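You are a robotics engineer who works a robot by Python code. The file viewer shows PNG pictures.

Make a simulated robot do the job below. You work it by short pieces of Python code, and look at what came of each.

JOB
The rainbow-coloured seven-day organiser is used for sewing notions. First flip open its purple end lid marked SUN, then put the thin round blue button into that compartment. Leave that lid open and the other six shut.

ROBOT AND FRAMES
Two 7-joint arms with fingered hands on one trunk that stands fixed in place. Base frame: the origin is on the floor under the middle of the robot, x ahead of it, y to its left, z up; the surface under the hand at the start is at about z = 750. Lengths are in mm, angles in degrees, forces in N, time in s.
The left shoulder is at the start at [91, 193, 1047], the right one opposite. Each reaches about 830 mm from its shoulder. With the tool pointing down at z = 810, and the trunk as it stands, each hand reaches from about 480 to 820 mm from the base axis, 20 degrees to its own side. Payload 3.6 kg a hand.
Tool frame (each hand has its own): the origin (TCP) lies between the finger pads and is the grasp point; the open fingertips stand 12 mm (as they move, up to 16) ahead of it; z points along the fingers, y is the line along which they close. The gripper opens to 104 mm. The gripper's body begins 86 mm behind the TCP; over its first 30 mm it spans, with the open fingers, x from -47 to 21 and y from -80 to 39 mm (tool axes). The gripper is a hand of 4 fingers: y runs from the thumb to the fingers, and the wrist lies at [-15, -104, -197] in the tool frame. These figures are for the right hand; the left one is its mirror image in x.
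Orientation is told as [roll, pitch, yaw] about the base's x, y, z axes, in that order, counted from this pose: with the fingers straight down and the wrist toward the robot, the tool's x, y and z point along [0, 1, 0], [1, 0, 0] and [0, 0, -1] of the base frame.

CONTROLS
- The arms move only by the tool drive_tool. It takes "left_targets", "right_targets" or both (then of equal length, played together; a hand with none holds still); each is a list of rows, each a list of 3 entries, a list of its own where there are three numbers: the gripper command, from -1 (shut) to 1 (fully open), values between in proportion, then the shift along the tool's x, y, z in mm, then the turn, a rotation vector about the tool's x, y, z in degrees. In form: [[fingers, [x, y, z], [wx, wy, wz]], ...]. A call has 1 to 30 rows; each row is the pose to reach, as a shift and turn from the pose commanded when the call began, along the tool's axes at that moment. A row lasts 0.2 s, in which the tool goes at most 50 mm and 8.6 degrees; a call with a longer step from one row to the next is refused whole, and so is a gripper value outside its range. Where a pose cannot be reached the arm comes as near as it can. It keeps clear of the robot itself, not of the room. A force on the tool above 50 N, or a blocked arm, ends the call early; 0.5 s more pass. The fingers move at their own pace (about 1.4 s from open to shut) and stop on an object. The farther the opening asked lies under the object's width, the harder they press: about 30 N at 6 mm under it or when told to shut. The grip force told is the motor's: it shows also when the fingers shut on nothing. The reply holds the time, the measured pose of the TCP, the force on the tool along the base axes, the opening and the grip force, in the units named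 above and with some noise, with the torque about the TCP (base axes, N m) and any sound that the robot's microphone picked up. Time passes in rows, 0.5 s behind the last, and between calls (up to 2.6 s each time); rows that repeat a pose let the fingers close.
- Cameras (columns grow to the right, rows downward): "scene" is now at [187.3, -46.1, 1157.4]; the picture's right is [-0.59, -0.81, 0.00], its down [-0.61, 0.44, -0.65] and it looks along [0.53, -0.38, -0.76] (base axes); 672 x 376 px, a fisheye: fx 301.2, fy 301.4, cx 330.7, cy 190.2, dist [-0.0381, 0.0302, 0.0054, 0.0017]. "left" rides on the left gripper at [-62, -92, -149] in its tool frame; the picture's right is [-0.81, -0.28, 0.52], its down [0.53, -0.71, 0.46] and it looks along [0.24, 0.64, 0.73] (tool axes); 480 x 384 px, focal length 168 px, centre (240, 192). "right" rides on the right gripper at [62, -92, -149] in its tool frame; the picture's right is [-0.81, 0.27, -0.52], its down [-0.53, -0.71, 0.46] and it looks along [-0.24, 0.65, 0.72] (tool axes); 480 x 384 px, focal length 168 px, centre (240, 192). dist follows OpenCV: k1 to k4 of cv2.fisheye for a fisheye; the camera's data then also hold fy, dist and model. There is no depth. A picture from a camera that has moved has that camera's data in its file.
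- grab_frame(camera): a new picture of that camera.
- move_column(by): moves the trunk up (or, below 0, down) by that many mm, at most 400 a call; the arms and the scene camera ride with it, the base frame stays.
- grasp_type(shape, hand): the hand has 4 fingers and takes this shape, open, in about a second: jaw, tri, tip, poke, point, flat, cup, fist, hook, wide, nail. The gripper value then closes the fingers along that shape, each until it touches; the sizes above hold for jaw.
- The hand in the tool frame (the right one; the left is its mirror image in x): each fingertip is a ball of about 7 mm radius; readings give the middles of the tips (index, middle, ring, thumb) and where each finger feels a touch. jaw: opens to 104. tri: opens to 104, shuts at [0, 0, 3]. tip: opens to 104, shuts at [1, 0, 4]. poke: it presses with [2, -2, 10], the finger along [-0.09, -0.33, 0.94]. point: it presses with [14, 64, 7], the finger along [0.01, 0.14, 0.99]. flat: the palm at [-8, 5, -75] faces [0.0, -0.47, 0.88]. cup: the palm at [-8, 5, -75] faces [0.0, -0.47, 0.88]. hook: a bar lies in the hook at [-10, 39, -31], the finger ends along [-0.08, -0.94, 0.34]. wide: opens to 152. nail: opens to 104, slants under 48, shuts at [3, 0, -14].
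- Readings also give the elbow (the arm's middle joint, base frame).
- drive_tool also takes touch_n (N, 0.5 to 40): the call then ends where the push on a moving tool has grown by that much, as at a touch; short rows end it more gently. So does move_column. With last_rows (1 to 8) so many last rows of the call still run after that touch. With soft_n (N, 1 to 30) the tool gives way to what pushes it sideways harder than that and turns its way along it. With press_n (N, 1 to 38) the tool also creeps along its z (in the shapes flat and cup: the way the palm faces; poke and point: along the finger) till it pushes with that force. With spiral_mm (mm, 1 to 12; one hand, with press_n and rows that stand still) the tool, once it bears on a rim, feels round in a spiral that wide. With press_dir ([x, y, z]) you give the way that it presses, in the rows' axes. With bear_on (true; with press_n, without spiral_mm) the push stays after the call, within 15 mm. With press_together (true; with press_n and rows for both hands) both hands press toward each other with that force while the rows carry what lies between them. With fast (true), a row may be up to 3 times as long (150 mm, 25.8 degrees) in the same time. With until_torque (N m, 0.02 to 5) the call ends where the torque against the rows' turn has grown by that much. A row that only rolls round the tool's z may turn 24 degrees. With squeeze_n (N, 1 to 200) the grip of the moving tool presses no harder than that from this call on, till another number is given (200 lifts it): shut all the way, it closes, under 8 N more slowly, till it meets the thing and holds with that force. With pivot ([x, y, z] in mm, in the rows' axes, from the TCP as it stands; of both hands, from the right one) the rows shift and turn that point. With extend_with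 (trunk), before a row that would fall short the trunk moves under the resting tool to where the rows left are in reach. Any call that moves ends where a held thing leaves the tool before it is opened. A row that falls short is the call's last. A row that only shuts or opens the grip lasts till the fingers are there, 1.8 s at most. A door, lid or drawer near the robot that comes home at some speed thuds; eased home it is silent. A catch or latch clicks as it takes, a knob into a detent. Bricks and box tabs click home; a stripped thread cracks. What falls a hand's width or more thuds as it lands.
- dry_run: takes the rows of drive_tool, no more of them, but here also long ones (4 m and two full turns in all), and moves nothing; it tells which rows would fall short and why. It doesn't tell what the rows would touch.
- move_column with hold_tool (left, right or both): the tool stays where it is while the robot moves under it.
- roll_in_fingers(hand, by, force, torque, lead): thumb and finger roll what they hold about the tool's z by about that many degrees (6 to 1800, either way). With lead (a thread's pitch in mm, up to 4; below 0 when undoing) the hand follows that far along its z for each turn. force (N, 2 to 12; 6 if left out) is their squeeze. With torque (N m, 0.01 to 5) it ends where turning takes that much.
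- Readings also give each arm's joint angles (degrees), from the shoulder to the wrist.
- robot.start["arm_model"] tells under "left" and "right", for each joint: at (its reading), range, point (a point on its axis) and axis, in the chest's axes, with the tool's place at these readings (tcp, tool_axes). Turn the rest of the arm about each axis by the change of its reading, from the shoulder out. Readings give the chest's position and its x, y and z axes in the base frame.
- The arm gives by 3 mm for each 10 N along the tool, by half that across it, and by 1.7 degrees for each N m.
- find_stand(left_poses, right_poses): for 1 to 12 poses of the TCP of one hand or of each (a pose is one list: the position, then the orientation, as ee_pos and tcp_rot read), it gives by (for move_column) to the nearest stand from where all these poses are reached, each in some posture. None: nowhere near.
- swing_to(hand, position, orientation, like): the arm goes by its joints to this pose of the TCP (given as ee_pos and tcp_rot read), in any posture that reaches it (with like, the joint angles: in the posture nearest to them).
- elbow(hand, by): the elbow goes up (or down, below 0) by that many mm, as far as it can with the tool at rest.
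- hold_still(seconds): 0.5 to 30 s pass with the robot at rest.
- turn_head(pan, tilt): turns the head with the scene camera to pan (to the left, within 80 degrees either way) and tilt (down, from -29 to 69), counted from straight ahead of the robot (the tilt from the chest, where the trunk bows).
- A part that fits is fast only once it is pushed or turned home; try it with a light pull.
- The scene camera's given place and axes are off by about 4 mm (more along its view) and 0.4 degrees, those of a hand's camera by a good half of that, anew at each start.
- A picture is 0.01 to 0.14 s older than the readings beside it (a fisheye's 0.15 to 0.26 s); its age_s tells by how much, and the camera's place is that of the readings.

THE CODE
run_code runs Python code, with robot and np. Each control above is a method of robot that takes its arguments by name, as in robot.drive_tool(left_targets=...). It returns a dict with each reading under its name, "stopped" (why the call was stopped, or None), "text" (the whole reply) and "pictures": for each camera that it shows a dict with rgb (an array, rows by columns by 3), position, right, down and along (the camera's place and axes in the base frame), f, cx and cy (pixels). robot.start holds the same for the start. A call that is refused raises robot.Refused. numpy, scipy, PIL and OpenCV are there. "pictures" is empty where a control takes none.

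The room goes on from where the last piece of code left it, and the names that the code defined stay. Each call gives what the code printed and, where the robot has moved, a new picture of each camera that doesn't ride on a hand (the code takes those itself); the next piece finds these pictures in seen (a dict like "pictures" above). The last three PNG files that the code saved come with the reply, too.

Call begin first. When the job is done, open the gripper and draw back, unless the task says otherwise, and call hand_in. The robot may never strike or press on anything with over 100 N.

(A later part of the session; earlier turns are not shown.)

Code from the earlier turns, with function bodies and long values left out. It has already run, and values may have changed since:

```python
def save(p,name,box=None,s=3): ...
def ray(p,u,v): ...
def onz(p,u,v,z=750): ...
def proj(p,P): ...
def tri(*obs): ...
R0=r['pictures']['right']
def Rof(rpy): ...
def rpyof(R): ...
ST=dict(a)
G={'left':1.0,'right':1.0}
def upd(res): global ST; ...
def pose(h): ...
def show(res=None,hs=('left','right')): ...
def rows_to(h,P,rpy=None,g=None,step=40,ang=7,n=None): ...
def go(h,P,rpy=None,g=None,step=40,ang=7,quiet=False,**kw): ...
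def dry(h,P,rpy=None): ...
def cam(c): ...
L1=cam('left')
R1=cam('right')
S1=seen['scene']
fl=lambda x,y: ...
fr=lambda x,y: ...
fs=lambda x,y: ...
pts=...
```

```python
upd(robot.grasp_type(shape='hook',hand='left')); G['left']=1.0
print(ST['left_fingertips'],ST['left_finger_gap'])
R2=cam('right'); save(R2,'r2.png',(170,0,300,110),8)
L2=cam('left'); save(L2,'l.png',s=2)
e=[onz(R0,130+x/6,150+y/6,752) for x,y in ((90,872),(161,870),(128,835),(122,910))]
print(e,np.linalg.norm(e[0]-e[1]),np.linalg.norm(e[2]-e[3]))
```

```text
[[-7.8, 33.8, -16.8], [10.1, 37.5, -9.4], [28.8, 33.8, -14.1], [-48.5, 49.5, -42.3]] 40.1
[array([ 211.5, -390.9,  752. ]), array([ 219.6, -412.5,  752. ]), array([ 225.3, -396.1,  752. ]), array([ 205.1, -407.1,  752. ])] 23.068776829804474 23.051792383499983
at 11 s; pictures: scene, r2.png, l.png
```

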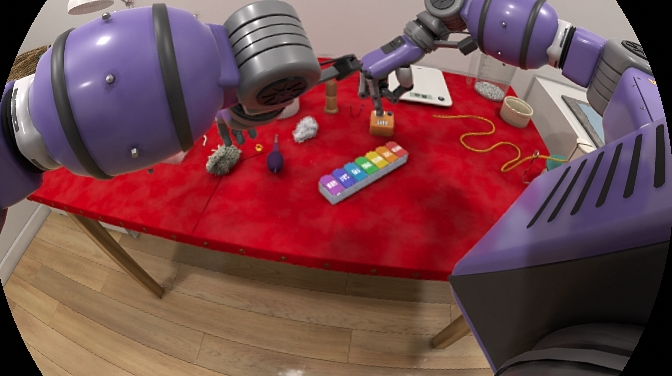

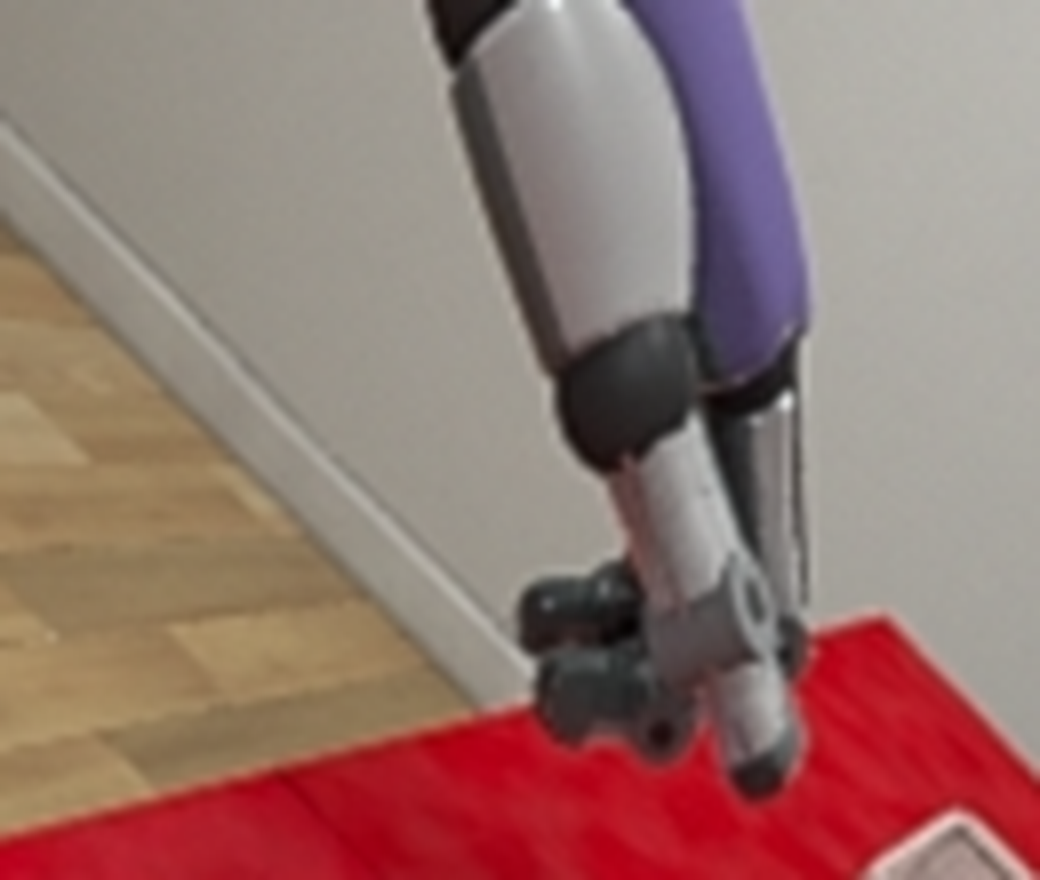

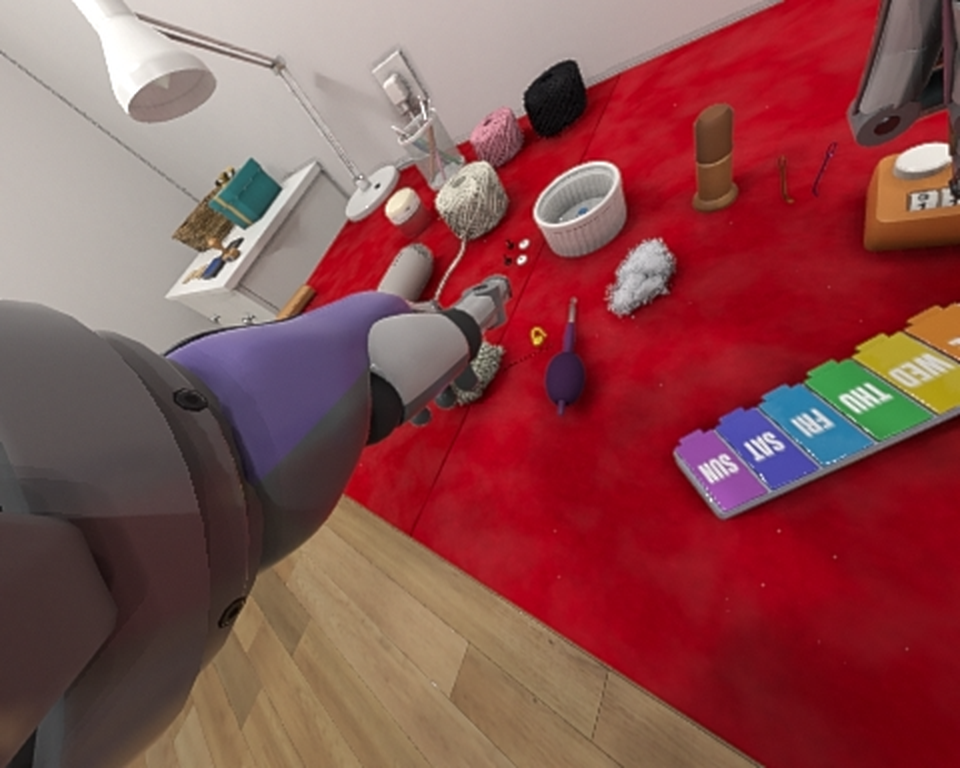

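```python
upd(robot.grasp_type(shape='nail',hand='left'))
go('left',[500,-190,860],[0,0,-45],g=-0.25)
print(ST['left_fingertips'],ST['right_fingertips'])
def tips(h):
    p,R=pose(h); return np.array([p+R@np.array(t) for t in ST[h+'_fingertips']])
def tcp_for(pt_tool,P,rpy): return np.array(P,float)-Rof(rpy)@np.array(pt_tool,float)
RP=[0,-12,60]
ti=np.array(ST['right_fingertips'][0])
go('right',tcp_for(ti,[465,-338,810],RP),RP)
print(tips('right')); print(tips('left'))
R2=cam('right'); save(R2,'r.png',s=2.5)
L2=cam('left'); save(L2,'l.png',s=2.5)
```

```text
t 14.4 stopped None
left [499.9, -192.0, 859.2] [0.2, 0.4, -45.1] F [0.4, 0.4, 0.1] gap 39.9 gf 0.1 nail
[[-2.2, 25.9, -13.7], [8.7, -3.7, -46.6], [24.7, -7.0, -55.2], [-2.4, -28.1, -15.4]] [[2.3, 0.1, 2.4], [-8.5, -3.2, -47.1], [-24.4, -7.1, -54.7], [6.1, -3.5, -41.2]]
t 15.3 stopped None
right [466.2, -340.4, 810.5] [-0.4, -12.1, 60.0] F [-0.1, -0.1, -0.4] gap 0.2 gf 0.0 poke
[[ 464.5 -338.7  808.2]
 [ 466.8 -355.8  855.9]
 [ 477.8 -368.4  862.7]
 [ 454.6 -347.6  850. ]]
[[ 516.9 -211.2  873.2]
 [ 503.2 -183.1  906. ]
 [ 512.2 -169.5  914.7]
 [ 478.1 -173.5  874.8]]
at 15 s; pictures: scene, r.png, l.png
```

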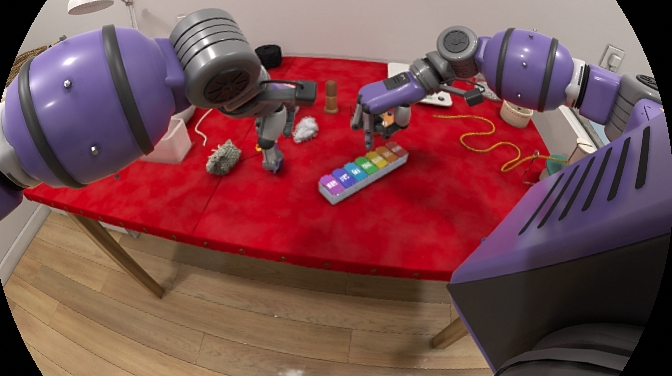

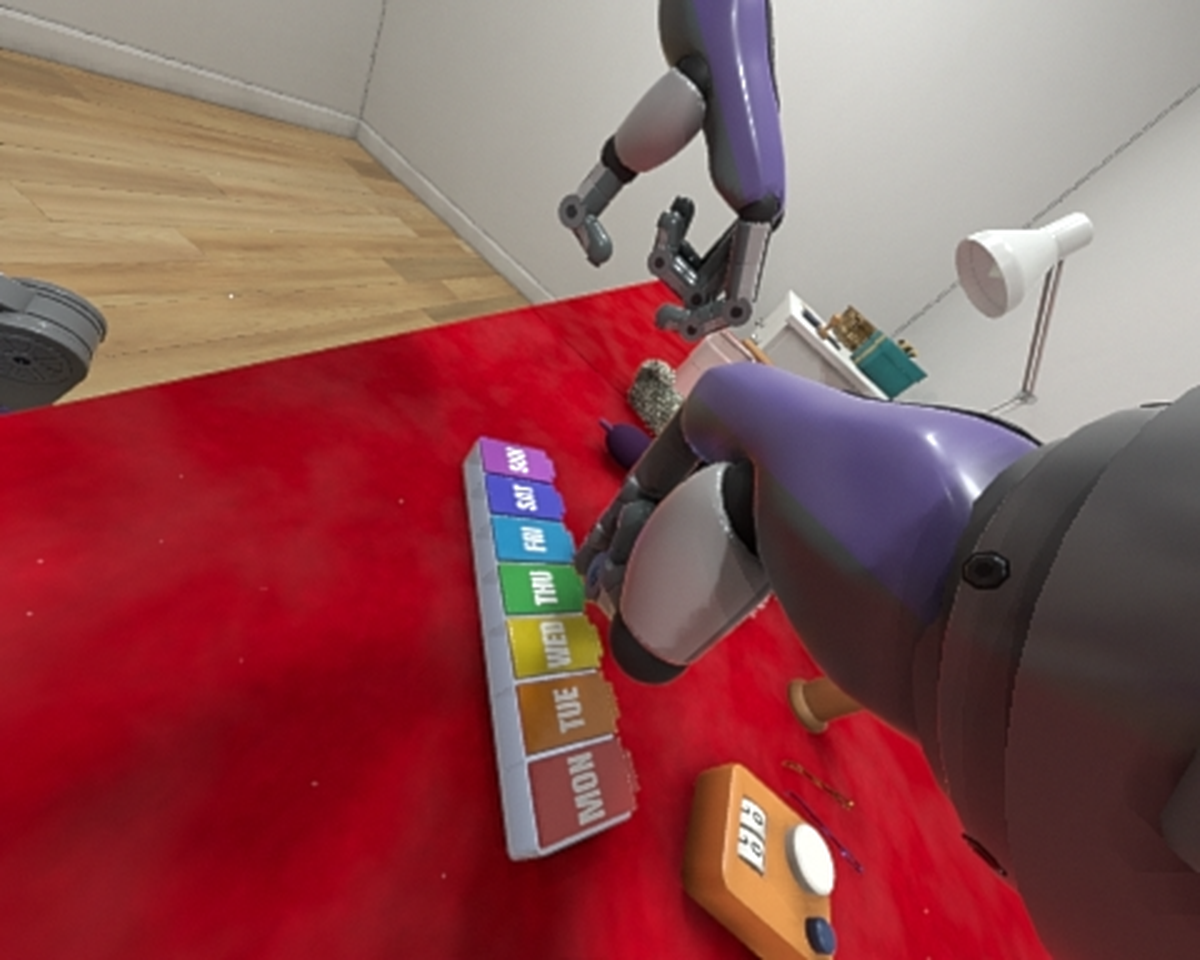

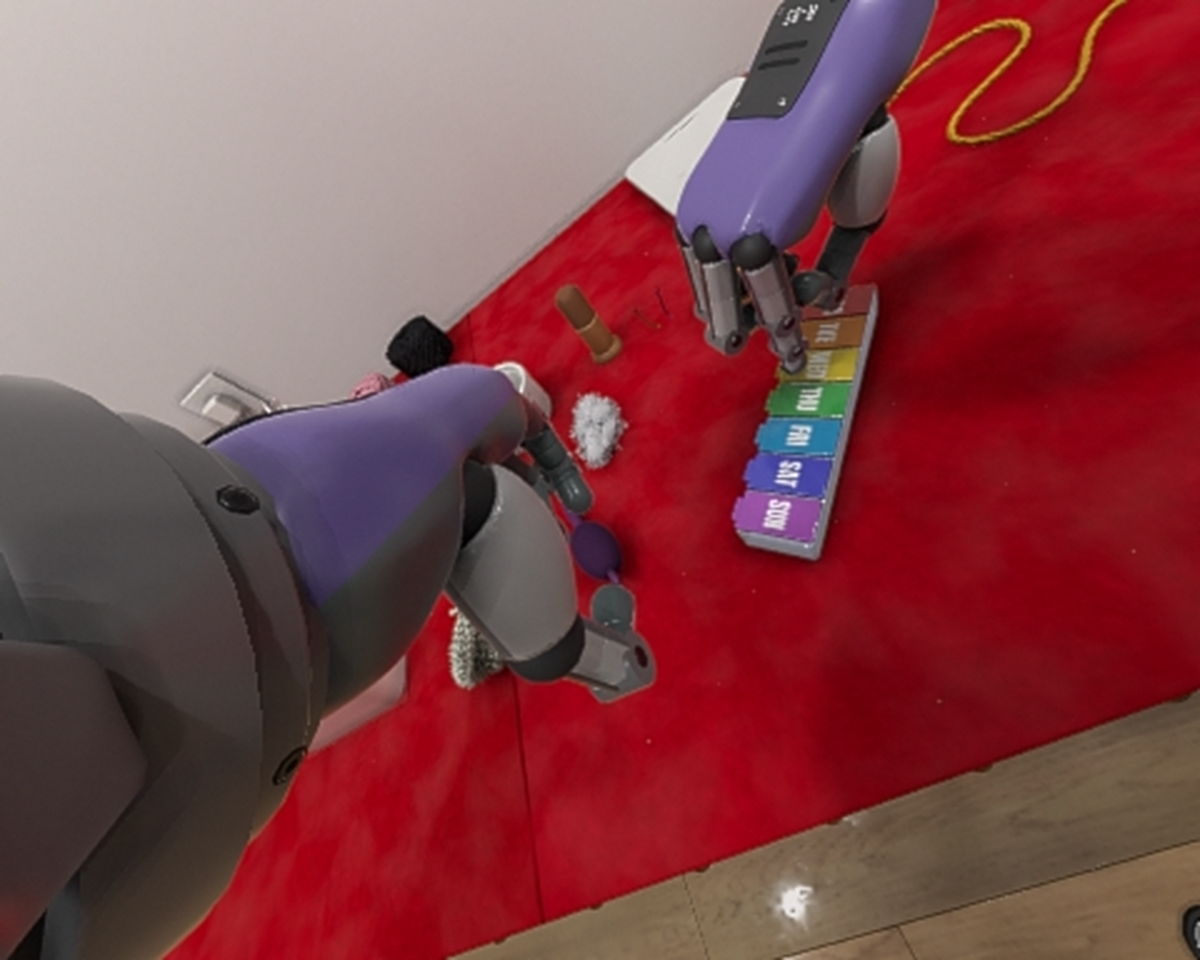

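```python
def shift(h,d,step=40,g=None,hold=0,quiet=False,**kw):
    p0,R0=pose(h); d=np.array(d,float); n=int(max(1,np.ceil(np.linalg.norm(d)/step)))
    if g is not None: G[h]=g
    rows=[[float(G[h]),(R0.T@d*k/n).tolist(),[0,0,0]] for k in range(1,n+1)]
    rows+= [rows[-1]]*hold
    if 'press_base' in kw: kw['press_dir']=(R0.T@np.array(kw.pop('press_base'),float)).tolist()
    res=upd(robot.drive_tool(**{h+'_targets':rows},**kw))
    if not quiet: show(res,(h,))
    return res
LP=[0,0,-45]
li=np.array(ST['left_fingertips'][0])
go('left',tcp_for(li,[505,-256,800],LP),LP)
print(tips('left'))
shift('right',[0,0,-15])
shift('right',[0,0,-20],step=2,touch_n=2)
print(tips('right')); print(ST['text'])
R2=cam('right'); save(R2,'r.png',(160,100,340,300),5)
L2=cam('left'); save(L2,'l.png',(180,100,360,300),5)
```

```text
t 16.3 stopped None
left [488.3, -237.7, 786.6] [-0.3, -0.1, -45.2] F [0.0, 0.2, -0.4] gap 39.2 gf 0.0 nail
[[ 505.6 -257.1  800.5]
 [ 492.  -228.7  833.1]
 [ 501.  -215.1  841.7]
 [ 466.8 -219.4  802. ]]
t 16.9 stopped None
right [468.9, -338.2, 793.0] [-0.2, -12.0, 60.1] F [0.6, 0.1, -0.6] gap 0.2 gf 0.0 poke
t 18.8 stopped stopped in row 7 (right hand): the force on the tool changed by as much as was asked; the commanded pose now lies on the row's line, as far along as the tool got
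right [466.9, -337.9, 786.0] [-0.3, -12.0, 60.1] F [-0.5, 0.0, 0.3] gap 0.2 gf 0.0 poke
  | right_touch: [[5.4, 3.8, 10.4], -, -, -]
[[ 465.2 -336.2  783.7]
 [ 467.6 -353.2  831.4]
 [ 478.7 -365.8  838.2]
 [ 455.5 -345.1  825.5]]
time: 18.8
left_ee_pos: [487.7, -239.1, 786.0]
left_tcp_rot: [-0.3, -0.2, -45.2]
left_wrist_force: [-0.8, -0.2, 0.9]
left_wrist_torque: [0.0, -0.01, -0.02]
left_finger_gap: 39.2
left_grasp_force: 0.1
left_shape: nail
left_fingertips: [[-1.5, 26.0, -13.8], [8.7, -3.7, -46.6], [24.7, -7.0, -55.2], [-2.4, -28.1, -15.4]]
left_joint angles: [117.9, -5.2, -92.6, 84.4, -126.1, 62.2, -127.2]
left_elbow: [399.9, 131.9, 998.9]
right_ee_pos: [466.9, -337.9, 786.0]
right_tcp_rot: [-0.3, -12.0, 60.1]
right_wrist_force: [-0.5, 0.0, 0.3]
right_wrist_torque: [0.0, 0.04, 0.01]
right_finger_gap: 0.2
right_grasp_force: 0.0
right_shape: poke
right_fingertips: [[2.3, 0.1, 2.4], [-8.5, -3.2, -47.1], [-24.4, -7.1, -54.7], [6.1, -3.5, -41.2]]
right_touch: [[5.4, 3.8, 10.4], -, -, -]
right_joint angles: [-32.8, 92.5, 52.1, 100.4, 136.6, -47.3, -73.1]
right_elbow: [134.2, -502.9, 1039.8]
right joints allow a turn about the tool's z of: [30.0, -140.0]
trunk travel left (down, up): [-270.0, 266.0]
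chest position: [76.1, -0.5, 1053.8]
chest axes: [[0.8117, 0.0, -0.5841], [0.0, 1.0, 0.0], [0.5841, 0.0, 0.8117]]
head pan, tilt: [-36.1, 49.0]
stopped in row 7 (right hand): the force on the tool changed by as much as was asked; the commanded pose now lies on the row's line, as far along as the tool got
at 19 s; pictures: scene, r.png, l.png
```

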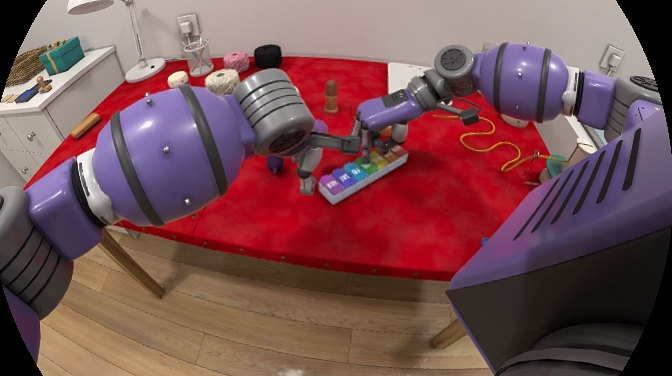

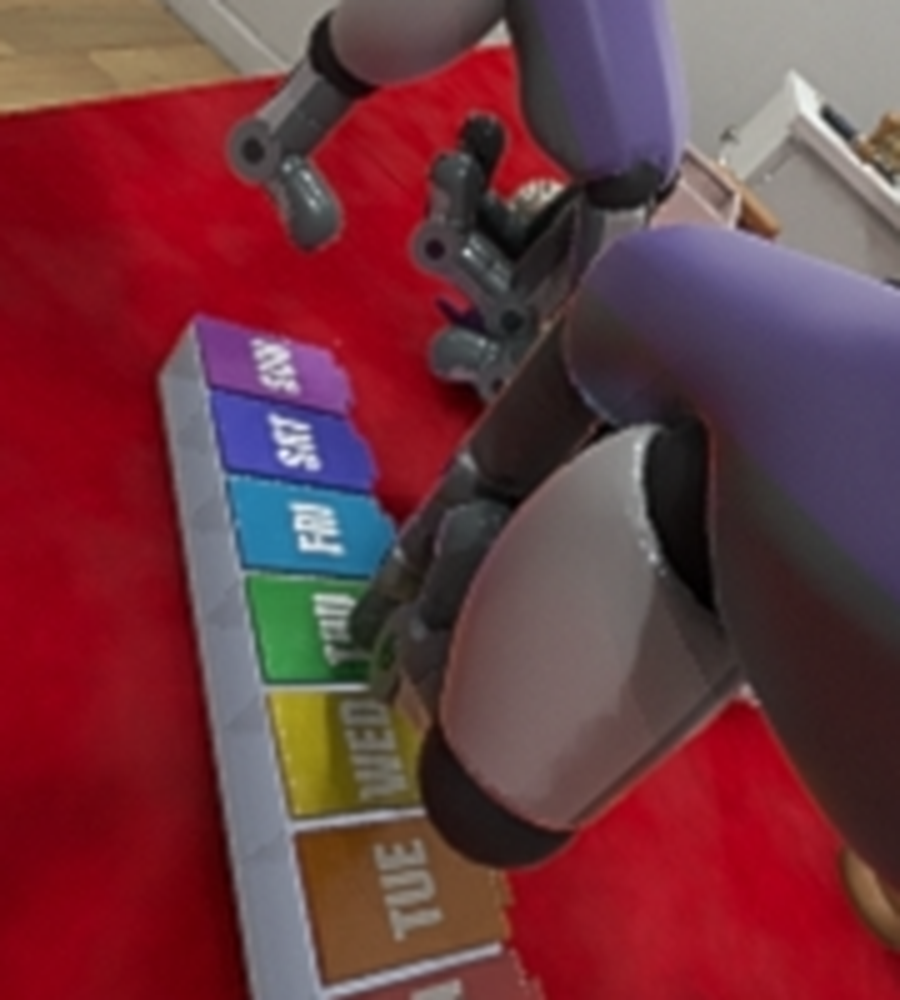

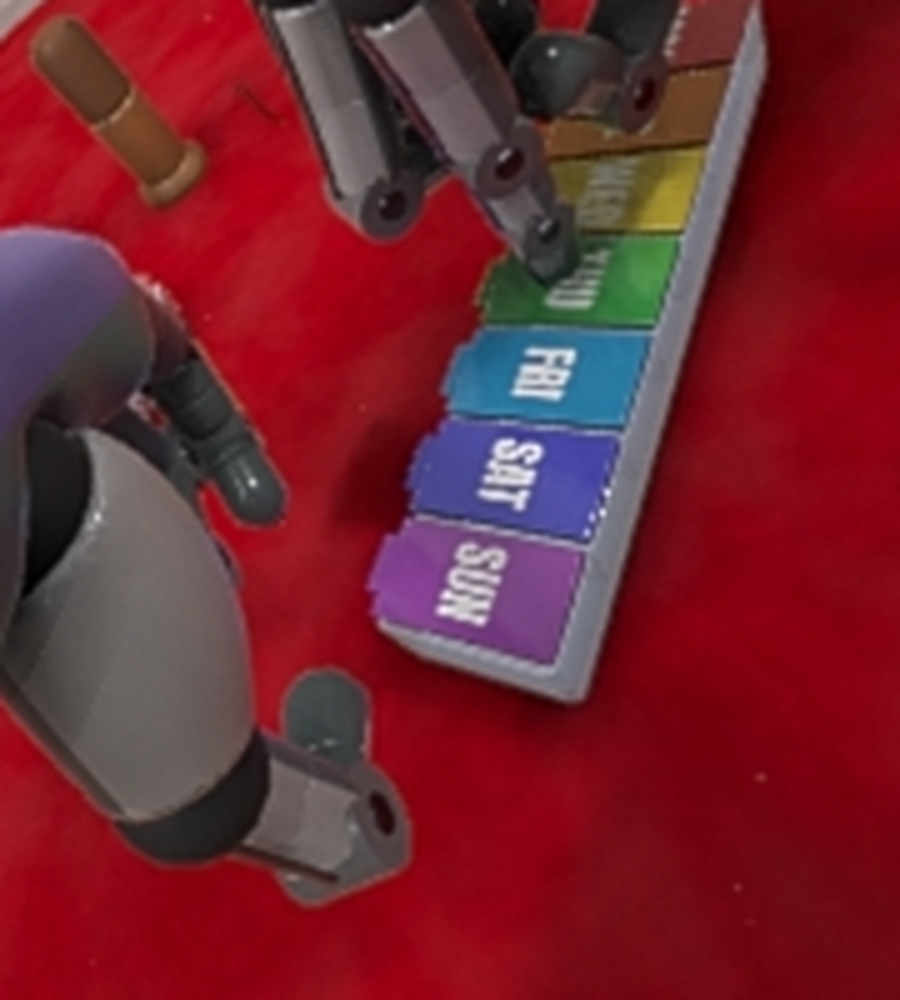

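```python
li=np.array(ST['left_fingertips'][0])
go('left',tcp_for(li,[500,-257,764],LP),LP,step=4,touch_n=3)
print(tips('left'))
shift('right',[0,0,0],hold=7,press_n=14,press_base=[0,0,-1],bear_on=True)
print(tips('right'),ST['right_fingertips']); print(ST['text'].split('\n')[-1])
R2=cam('right'); save(R2,'r.png',(160,130,300,270),7)
L2=cam('left'); save(L2,'l.png',(190,130,330,270),7)
```

```text
t 21.2 stopped None
left [482.3, -236.4, 749.9] [0.2, -0.2, -45.0] F [0.5, -0.8, 0.4] gap 39.2 gf 0.0 nail
  | right_touch: [[5.6, 3.5, 11.4], -, -, -]
[[ 499.6 -255.8  763.8]
 [ 485.6 -227.6  796.5]
 [ 494.5 -214.   805.2]
 [ 460.7 -218.2  765.2]]
t 23.2 stopped None
right [466.9, -337.9, 783.8] [-0.4, -12.3, 60.0] F [-1.7, -0.8, 13.0] gap 0.2 gf 0.1 poke
  | left_mean force: [0.03, -0.15, 0.12]
  | right_mean force: [-1.17, 0.14, 12.82]
  | right_touch: [[5.3, 2.9, 10.4], -, -, -]
[[ 465.2 -336.3  780.5]
 [ 467.4 -353.4  829.2]
 [ 478.4 -366.   835.9]
 [ 455.3 -345.3  823.3]] [[2.3, -0.2, 3.3], [-8.5, -3.2, -47.1], [-24.4, -7.1, -54.7], [6.1, -3.5, -41.2]]
head pan, tilt: [-36.1, 49.0]
at 23 s; pictures: scene, r.png, l.png
```

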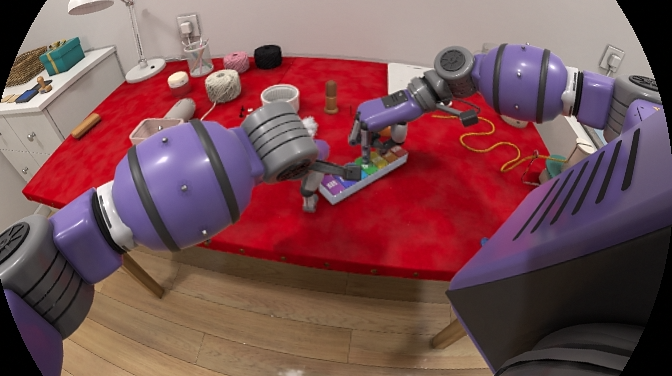

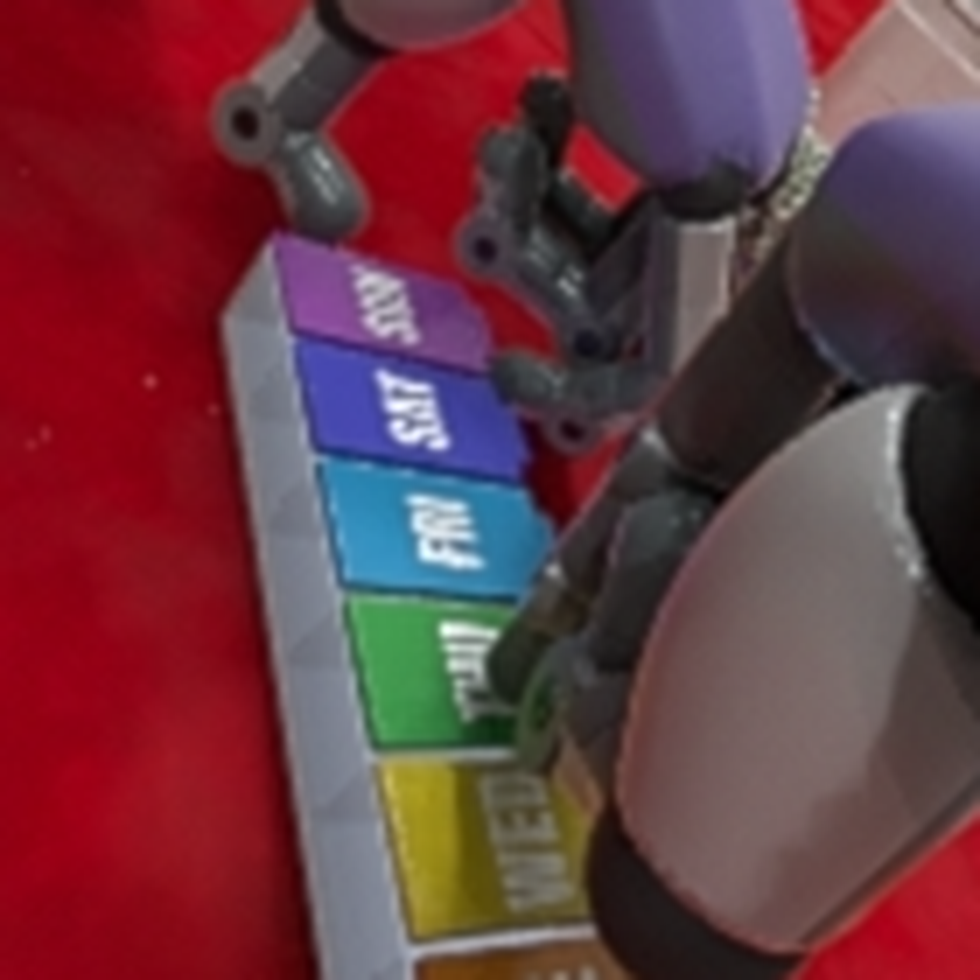

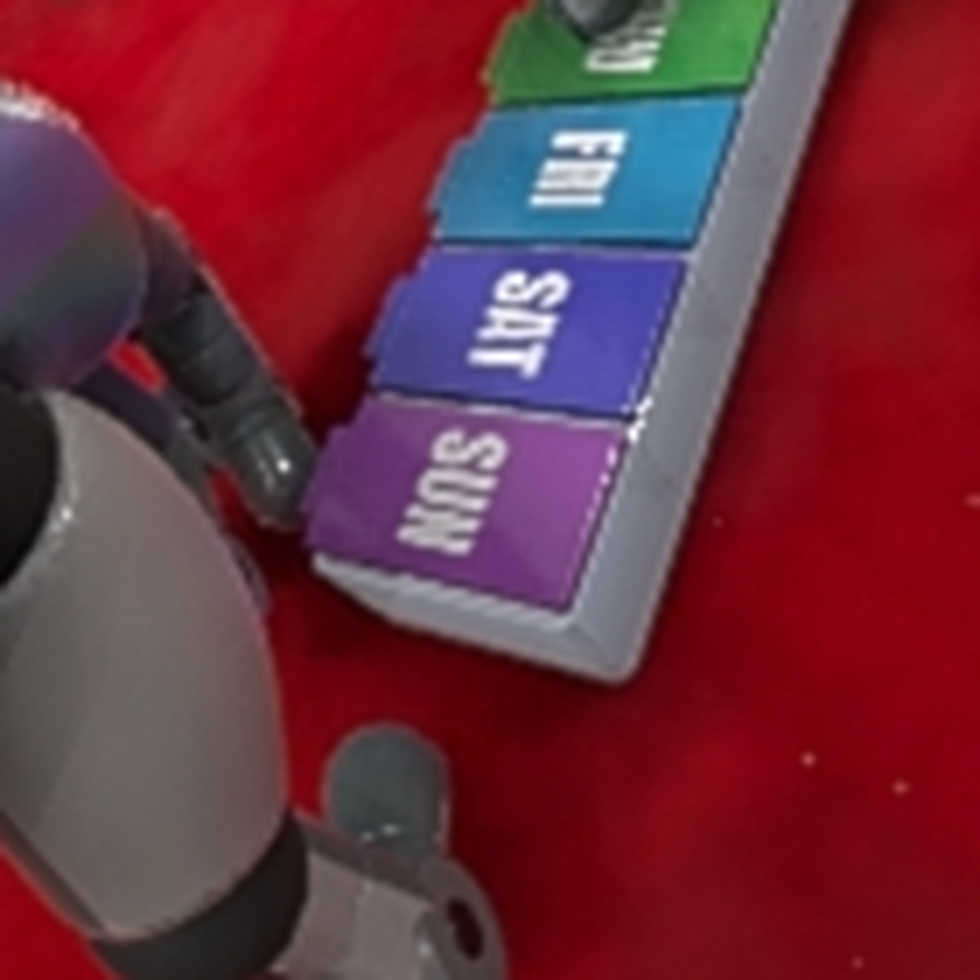

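```python
shift('left',[-15,-0.5,0],step=1,touch_n=1.5)
print(tips('left'),ST['left_fingertips'],ST['right_wrist_force'])
def pics():
    global R2,L2
    R2=cam('right'); save(R2,'r.png',(160,120,300,260),6)
    L2=cam('left'); save(L2,'l.png',(190,130,330,270),6)
pics()
```

```text
t 26.9 stopped stopped in row 16 (left hand): the force on the tool changed by as much as was asked; the commanded pose now lies on the row's line, as far along as the tool got
left [470.5, -238.0, 751.0] [0.1, 0.0, -45.1] F [1.1, 0.1, -0.5] gap 40.4 gf 0.0 nail
  | left_touch: [[-5.0, 23.1, -14.2], -, -, -]
  | right_touch: [[4.7, 3.9, 10.8], -, -, -]
[[ 488.9 -257.8  765.1]
 [ 474.  -229.3  797.6]
 [ 483.  -215.7  806.2]
 [ 448.9 -219.8  766.4]] [[-0.9, 27.0, -14.1], [8.7, -3.7, -46.6], [24.7, -7.0, -55.2], [-2.4, -28.1, -15.4]] [-2.4, -1.4, 14.5]
at 27 s; pictures: scene, r.png, l.png
```

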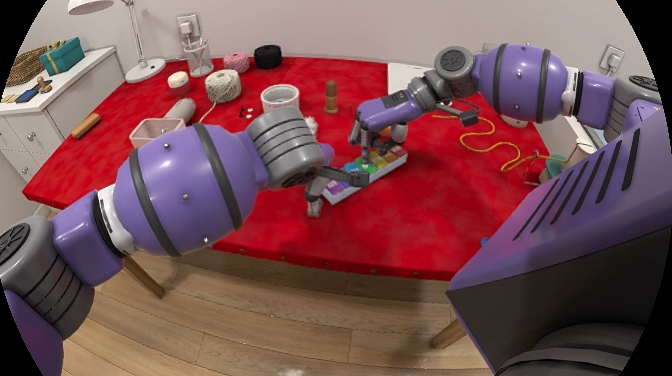

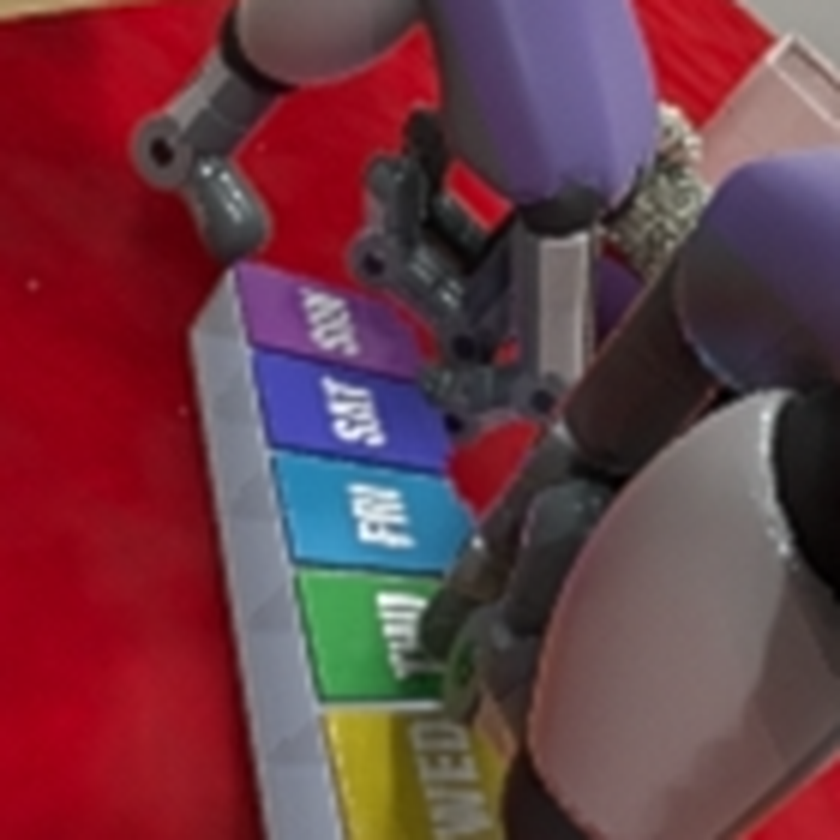

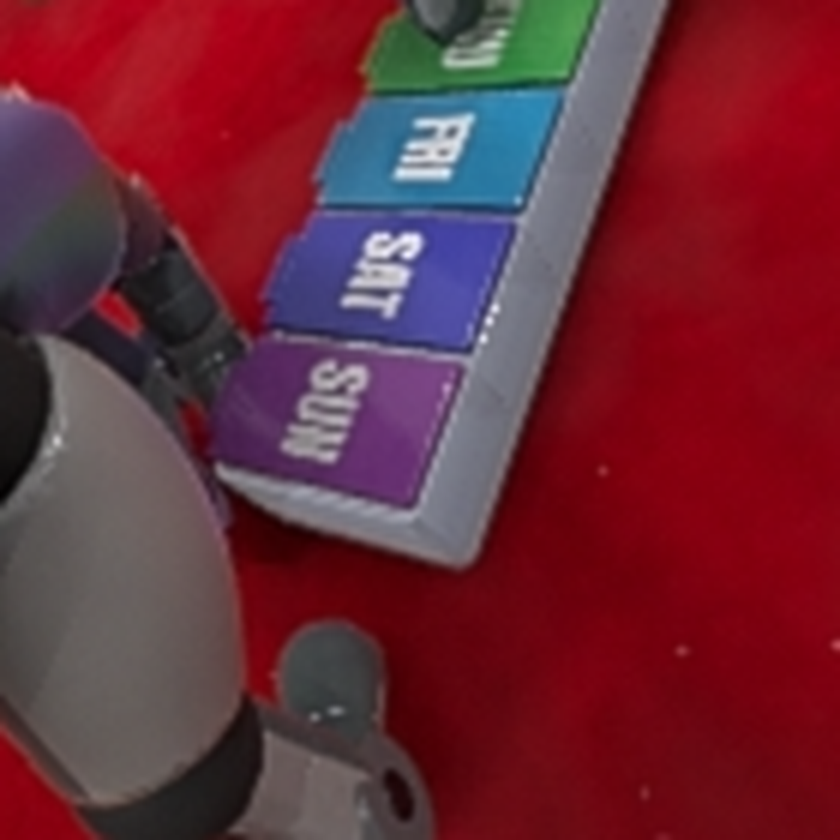

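```python
shift('left',[0,0,14],step=1,touch_n=7)
print(tips('left'),ST['left_fingertips'],ST['right_wrist_force']); print(ST['text'].split('\n')[-2:])
pics()
```

```text
t 29.9 stopped None
left [470.9, -236.6, 762.0] [0.1, 0.1, -45.1] F [2.1, 0.1, -1.8] gap 40.2 gf 0.0 nail
  | left_touch: [[-4.9, 22.4, -6.3], -, -, -]
  | right_touch: [[4.2, 3.8, 10.4], -, -, -]
[[ 487.7 -256.5  776. ]
 [ 474.5 -228.   808.6]
 [ 483.5 -214.3  817.3]
 [ 449.4 -218.4  777.4]] [[-2.1, 25.9, -14.0], [8.7, -3.7, -46.6], [24.7, -7.0, -55.2], [-2.4, -28.1, -15.4]] [-2.7, -1.6, 14.3]
['chest axes: [[0.8124, -0.0002, -0.5831], [0.0, 1.0, -0.0004], [0.5831, 0.0003, 0.8124]]', 'head pan, tilt: [-36.1, 49.0]']
at 30 s; pictures: scene, r.png, l.png
```

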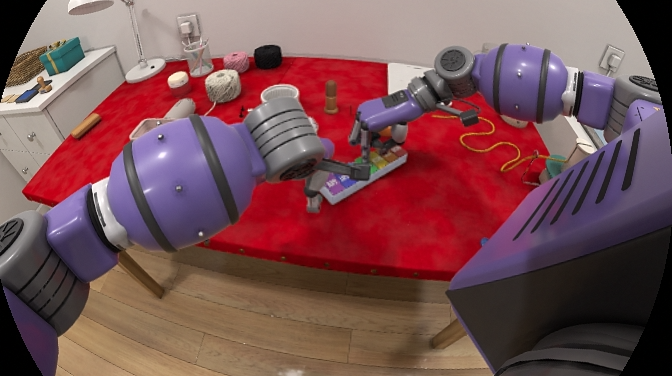

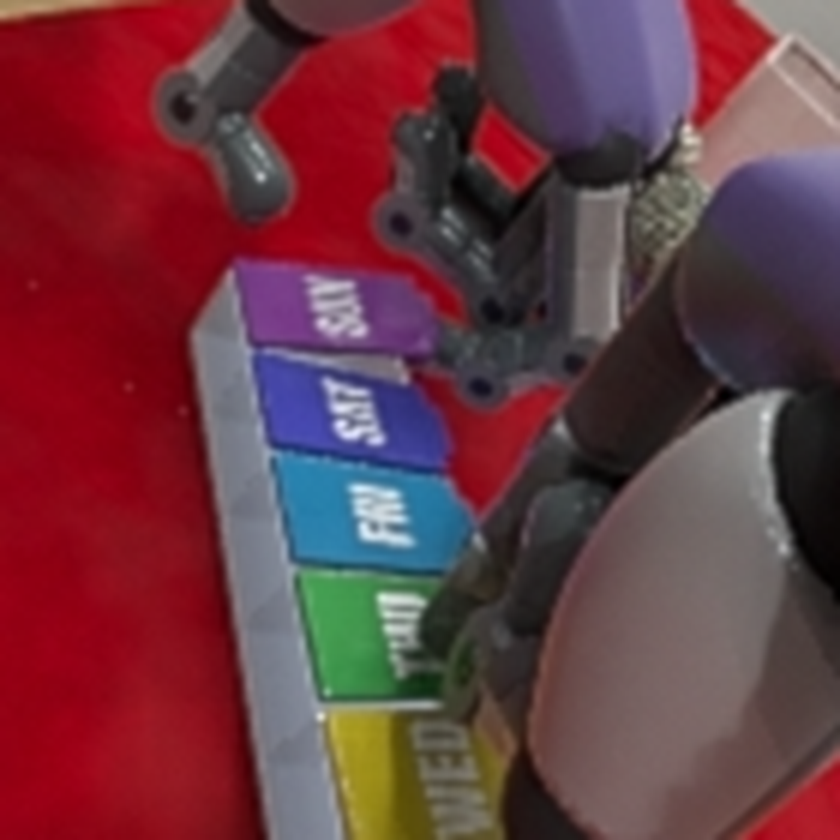

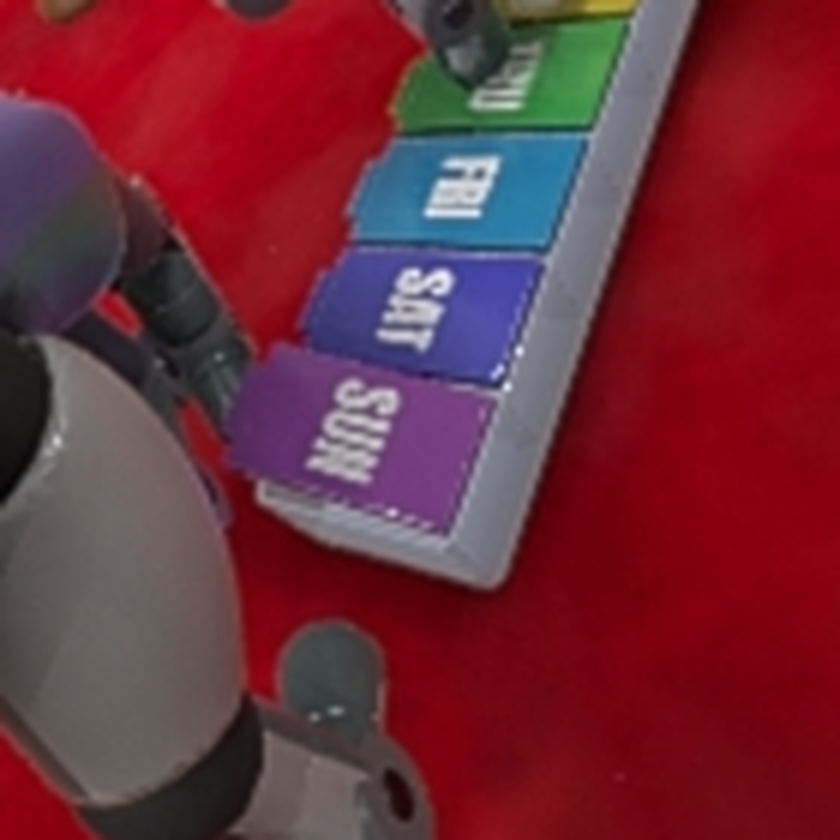

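```python
def path(h,ds,**kw):
    p0,R0=pose(h)
    rows=[[float(G[h]),(R0.T@np.array(d,float)).tolist(),[0,0,0]] for d in ds]
    res=upd(robot.drive_tool(**{h+'_targets':rows},**kw)); show(res,(h,)); return res
c0=np.array([486.8,-256.5,777.5])
W=[(486.8,779.5),(486.6,781.5),(486,783.5),(484.5,785.5),(482.5,787.5),(480.5,789.5)]
for ph in (24,28,32,36,40,45): W.append((439.5+42*np.cos(np.radians(ph)),775+42*np.sin(np.radians(ph))))
path('left',[np.array([x,-256.5,z])-c0 for x,z in W],touch_n=6)
print(tips('left'),ST['left_fingertips'],ST['right_wrist_force'])
pics()
```

```text
t 33.6 stopped None
left [452.8, -236.8, 792.2] [0.0, -0.3, -45.1] F [-0.1, -0.7, 0.0] gap 40.0 gf 0.0 nail
  | right_touch: [[7.9, -9.0, 7.7], -, -, -]
[[ 470.9 -256.2  806.9]
 [ 456.2 -227.9  838.8]
 [ 465.2 -214.2  847.4]
 [ 431.2 -218.5  807.5]] [[-0.9, 26.6, -14.6], [8.7, -3.7, -46.6], [24.7, -7.0, -55.2], [-2.4, -28.1, -15.4]] [1.6, 4.1, 11.7]
at 34 s; pictures: scene, r.png, l.png
```

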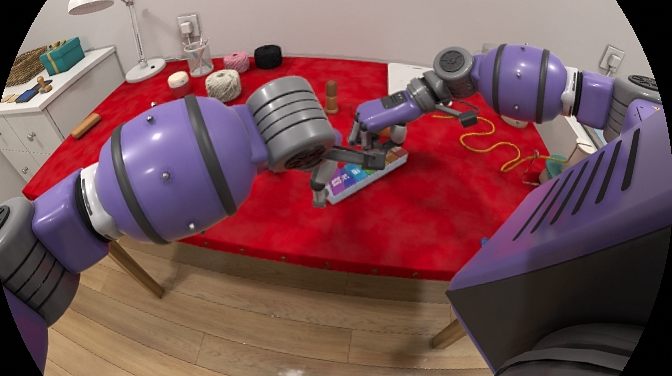

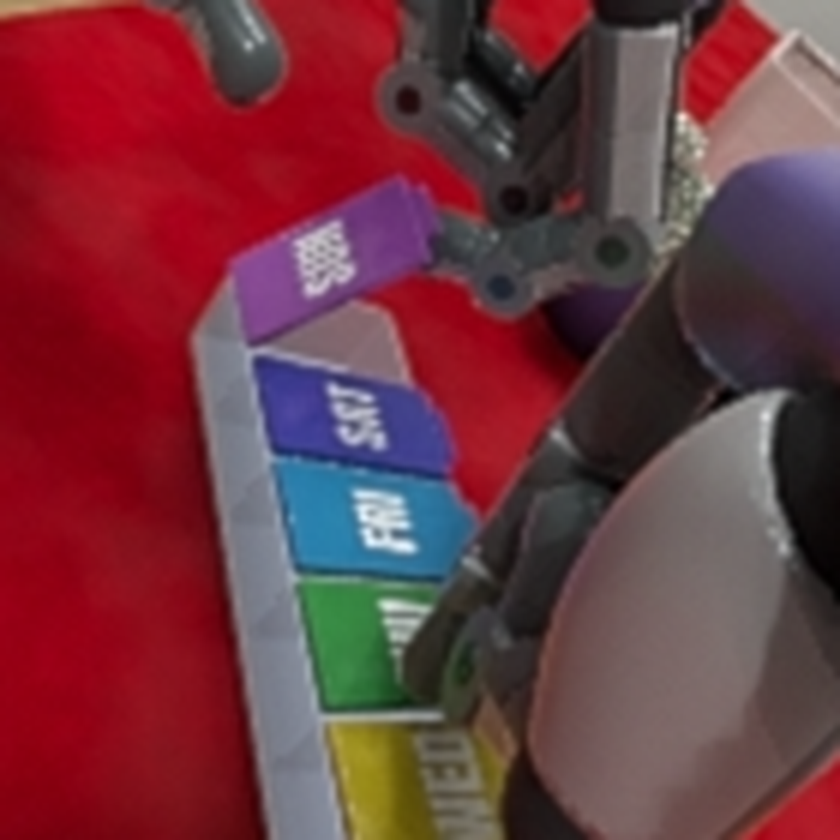

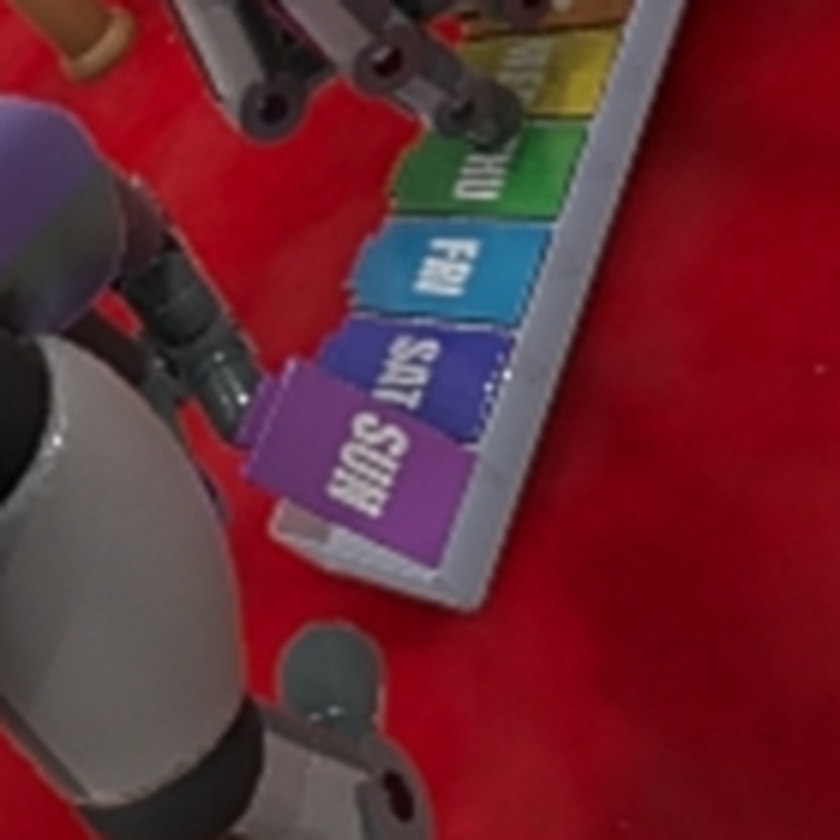

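```python
show(); print(ST['right_fingertips'])
shift('right',[0,0,0],hold=5,press_n=5,press_base=[0,0,-1],bear_on=True)
print(ST['right_fingertips'],tips('right')[0])
c0=tips('left')[0]
W=[]
for ph,r_ in ((50,42),(55,41),(60,40),(65,39),(70,38),(75,38),(80,38),(85,38),(90,38)): W.append((439.5+r_*np.cos(np.radians(ph)),775+r_*np.sin(np.radians(ph))))
path('left',[np.array([x,-256.5,z])-c0 for x,z in W],touch_n=2.5)
print(tips('left'),ST['left_fingertips'],ST['right_wrist_force'])
pics()
```

```text
t 33.6 stopped None
left [452.8, -236.8, 792.2] [0.0, -0.3, -45.1] F [-0.1, -0.7, 0.0] gap 40.0 gf 0.0 nail
right [468.3, -337.2, 783.5] [-0.1, -12.3, 59.9] F [1.6, 4.1, 11.7] gap 0.2 gf 0.0 poke
  | right_touch: [[7.9, -9.0, 7.7], -, -, -]
[[3.9, -10.5, -2.2], [-8.5, -3.2, -47.1], [-24.4, -7.1, -54.7], [6.1, -3.5, -41.2]]
t 34.9 stopped None
right [467.0, -338.5, 783.9] [-0.2, -12.1, 60.2] F [0.8, 0.6, 6.0] gap 0.2 gf 0.2 poke
  | left_mean force: [-0.02, 0.02, -0.05]
  | right_mean force: [0.23, 1.83, 7.21]
  | right_touch: [[7.3, -7.3, 7.2], -, -, -]
[[4.7, -8.3, -1.1], [-8.5, -3.2, -47.1], [-24.4, -7.1, -54.7], [6.1, -3.5, -41.2]] [ 458.8 -343.4  783.2]
t 37.3 stopped None
left [420.4, -236.6, 796.4] [0.0, -0.3, -45.1] F [-0.2, 0.7, 1.2] gap 40.0 gf 0.1 nail
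  | right_touch: [[7.0, -6.1, 7.1], -, -, -]
[[ 438.5 -256.   811.1]
 [ 423.8 -227.7  843. ]
 [ 432.8 -214.   851.6]
 [ 398.8 -218.3  811.7]] [[-0.9, 26.6, -14.6], [8.7, -3.7, -46.6], [24.7, -7.0, -55.2], [-2.4, -28.1, -15.4]] [-0.9, -0.2, 7.2]
at 37 s; pictures: scene, r.png, l.png
```

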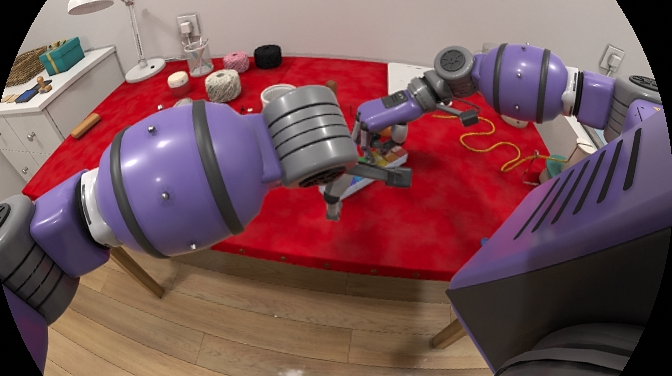

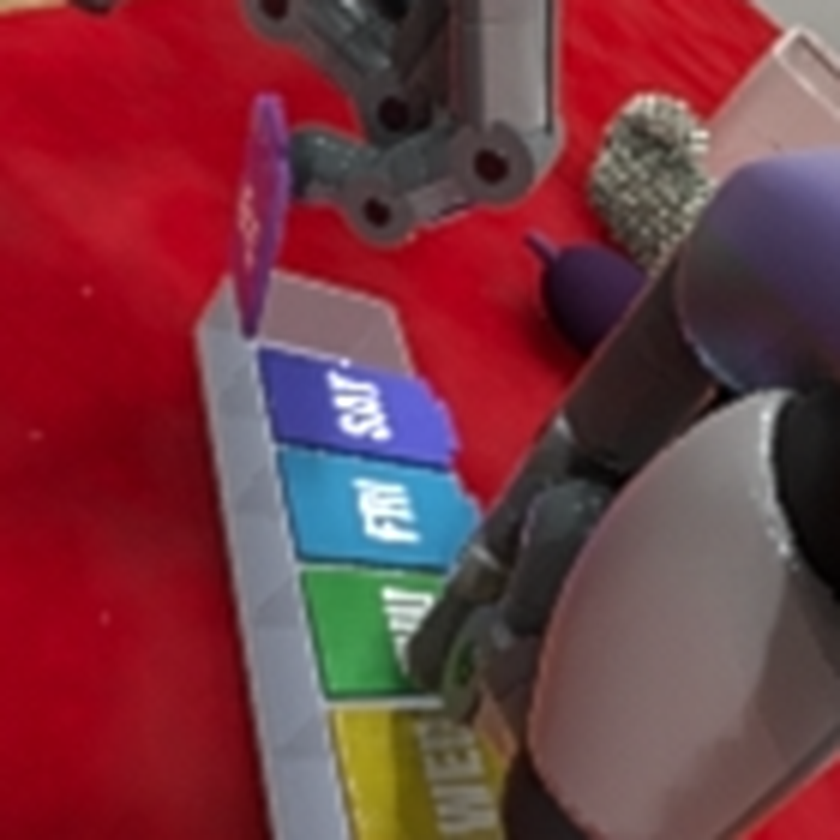

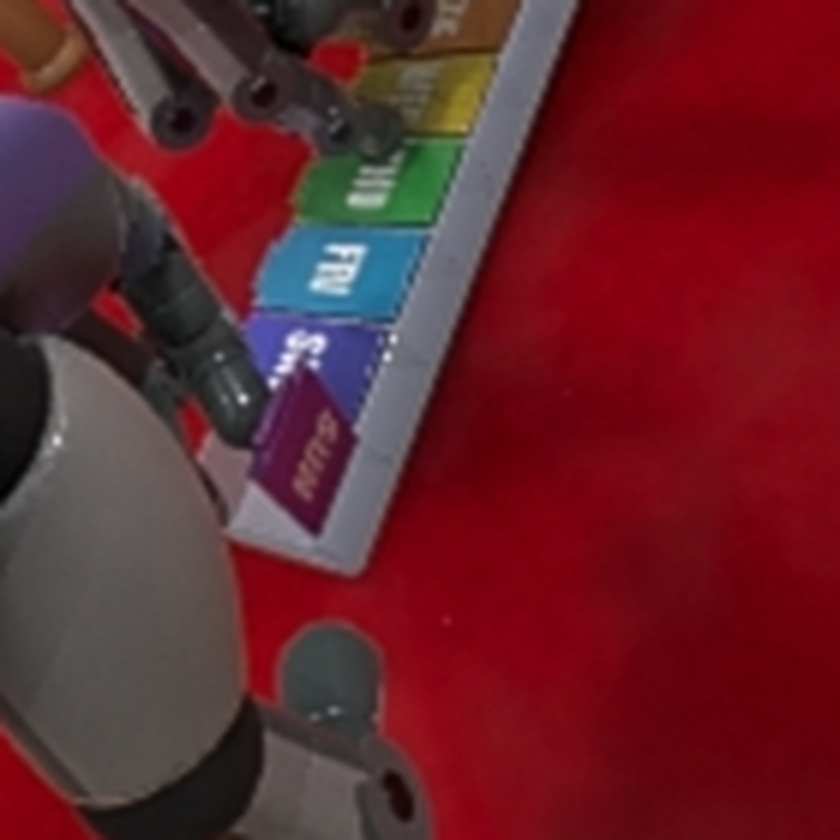

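```python
shift('left',[-10,0,-1],step=1,touch_n=1.5)
print(tips('left')[0],ST['left_fingertips'][0])
Ra=cam('right'); save(Ra,'ra.png',(160,110,300,250),6)
shift('left',[15,0,6],step=3)
upd(robot.hold_still(seconds=1.0))
pics()
```

```text
t 39.7 stopped None
left [410.8, -237.9, 793.9] [0.1, -0.3, -45.1] F [0.0, 0.4, -0.5] gap 40.0 gf 0.0 nail
  | right_touch: [[6.6, -7.6, 7.7], -, -, -]
[ 428.9 -257.3  808.6] [-0.9, 26.6, -14.6]
t 41.2 stopped None
left [425.4, -239.1, 801.2] [0.0, -0.3, -45.1] F [-0.6, 0.4, -0.6] gap 40.0 gf 0.0 nail
  | right_touch: [[7.3, -6.9, 7.9], -, -, -]
at 42 s; pictures: scene, ra.png, r.png, l.png
```

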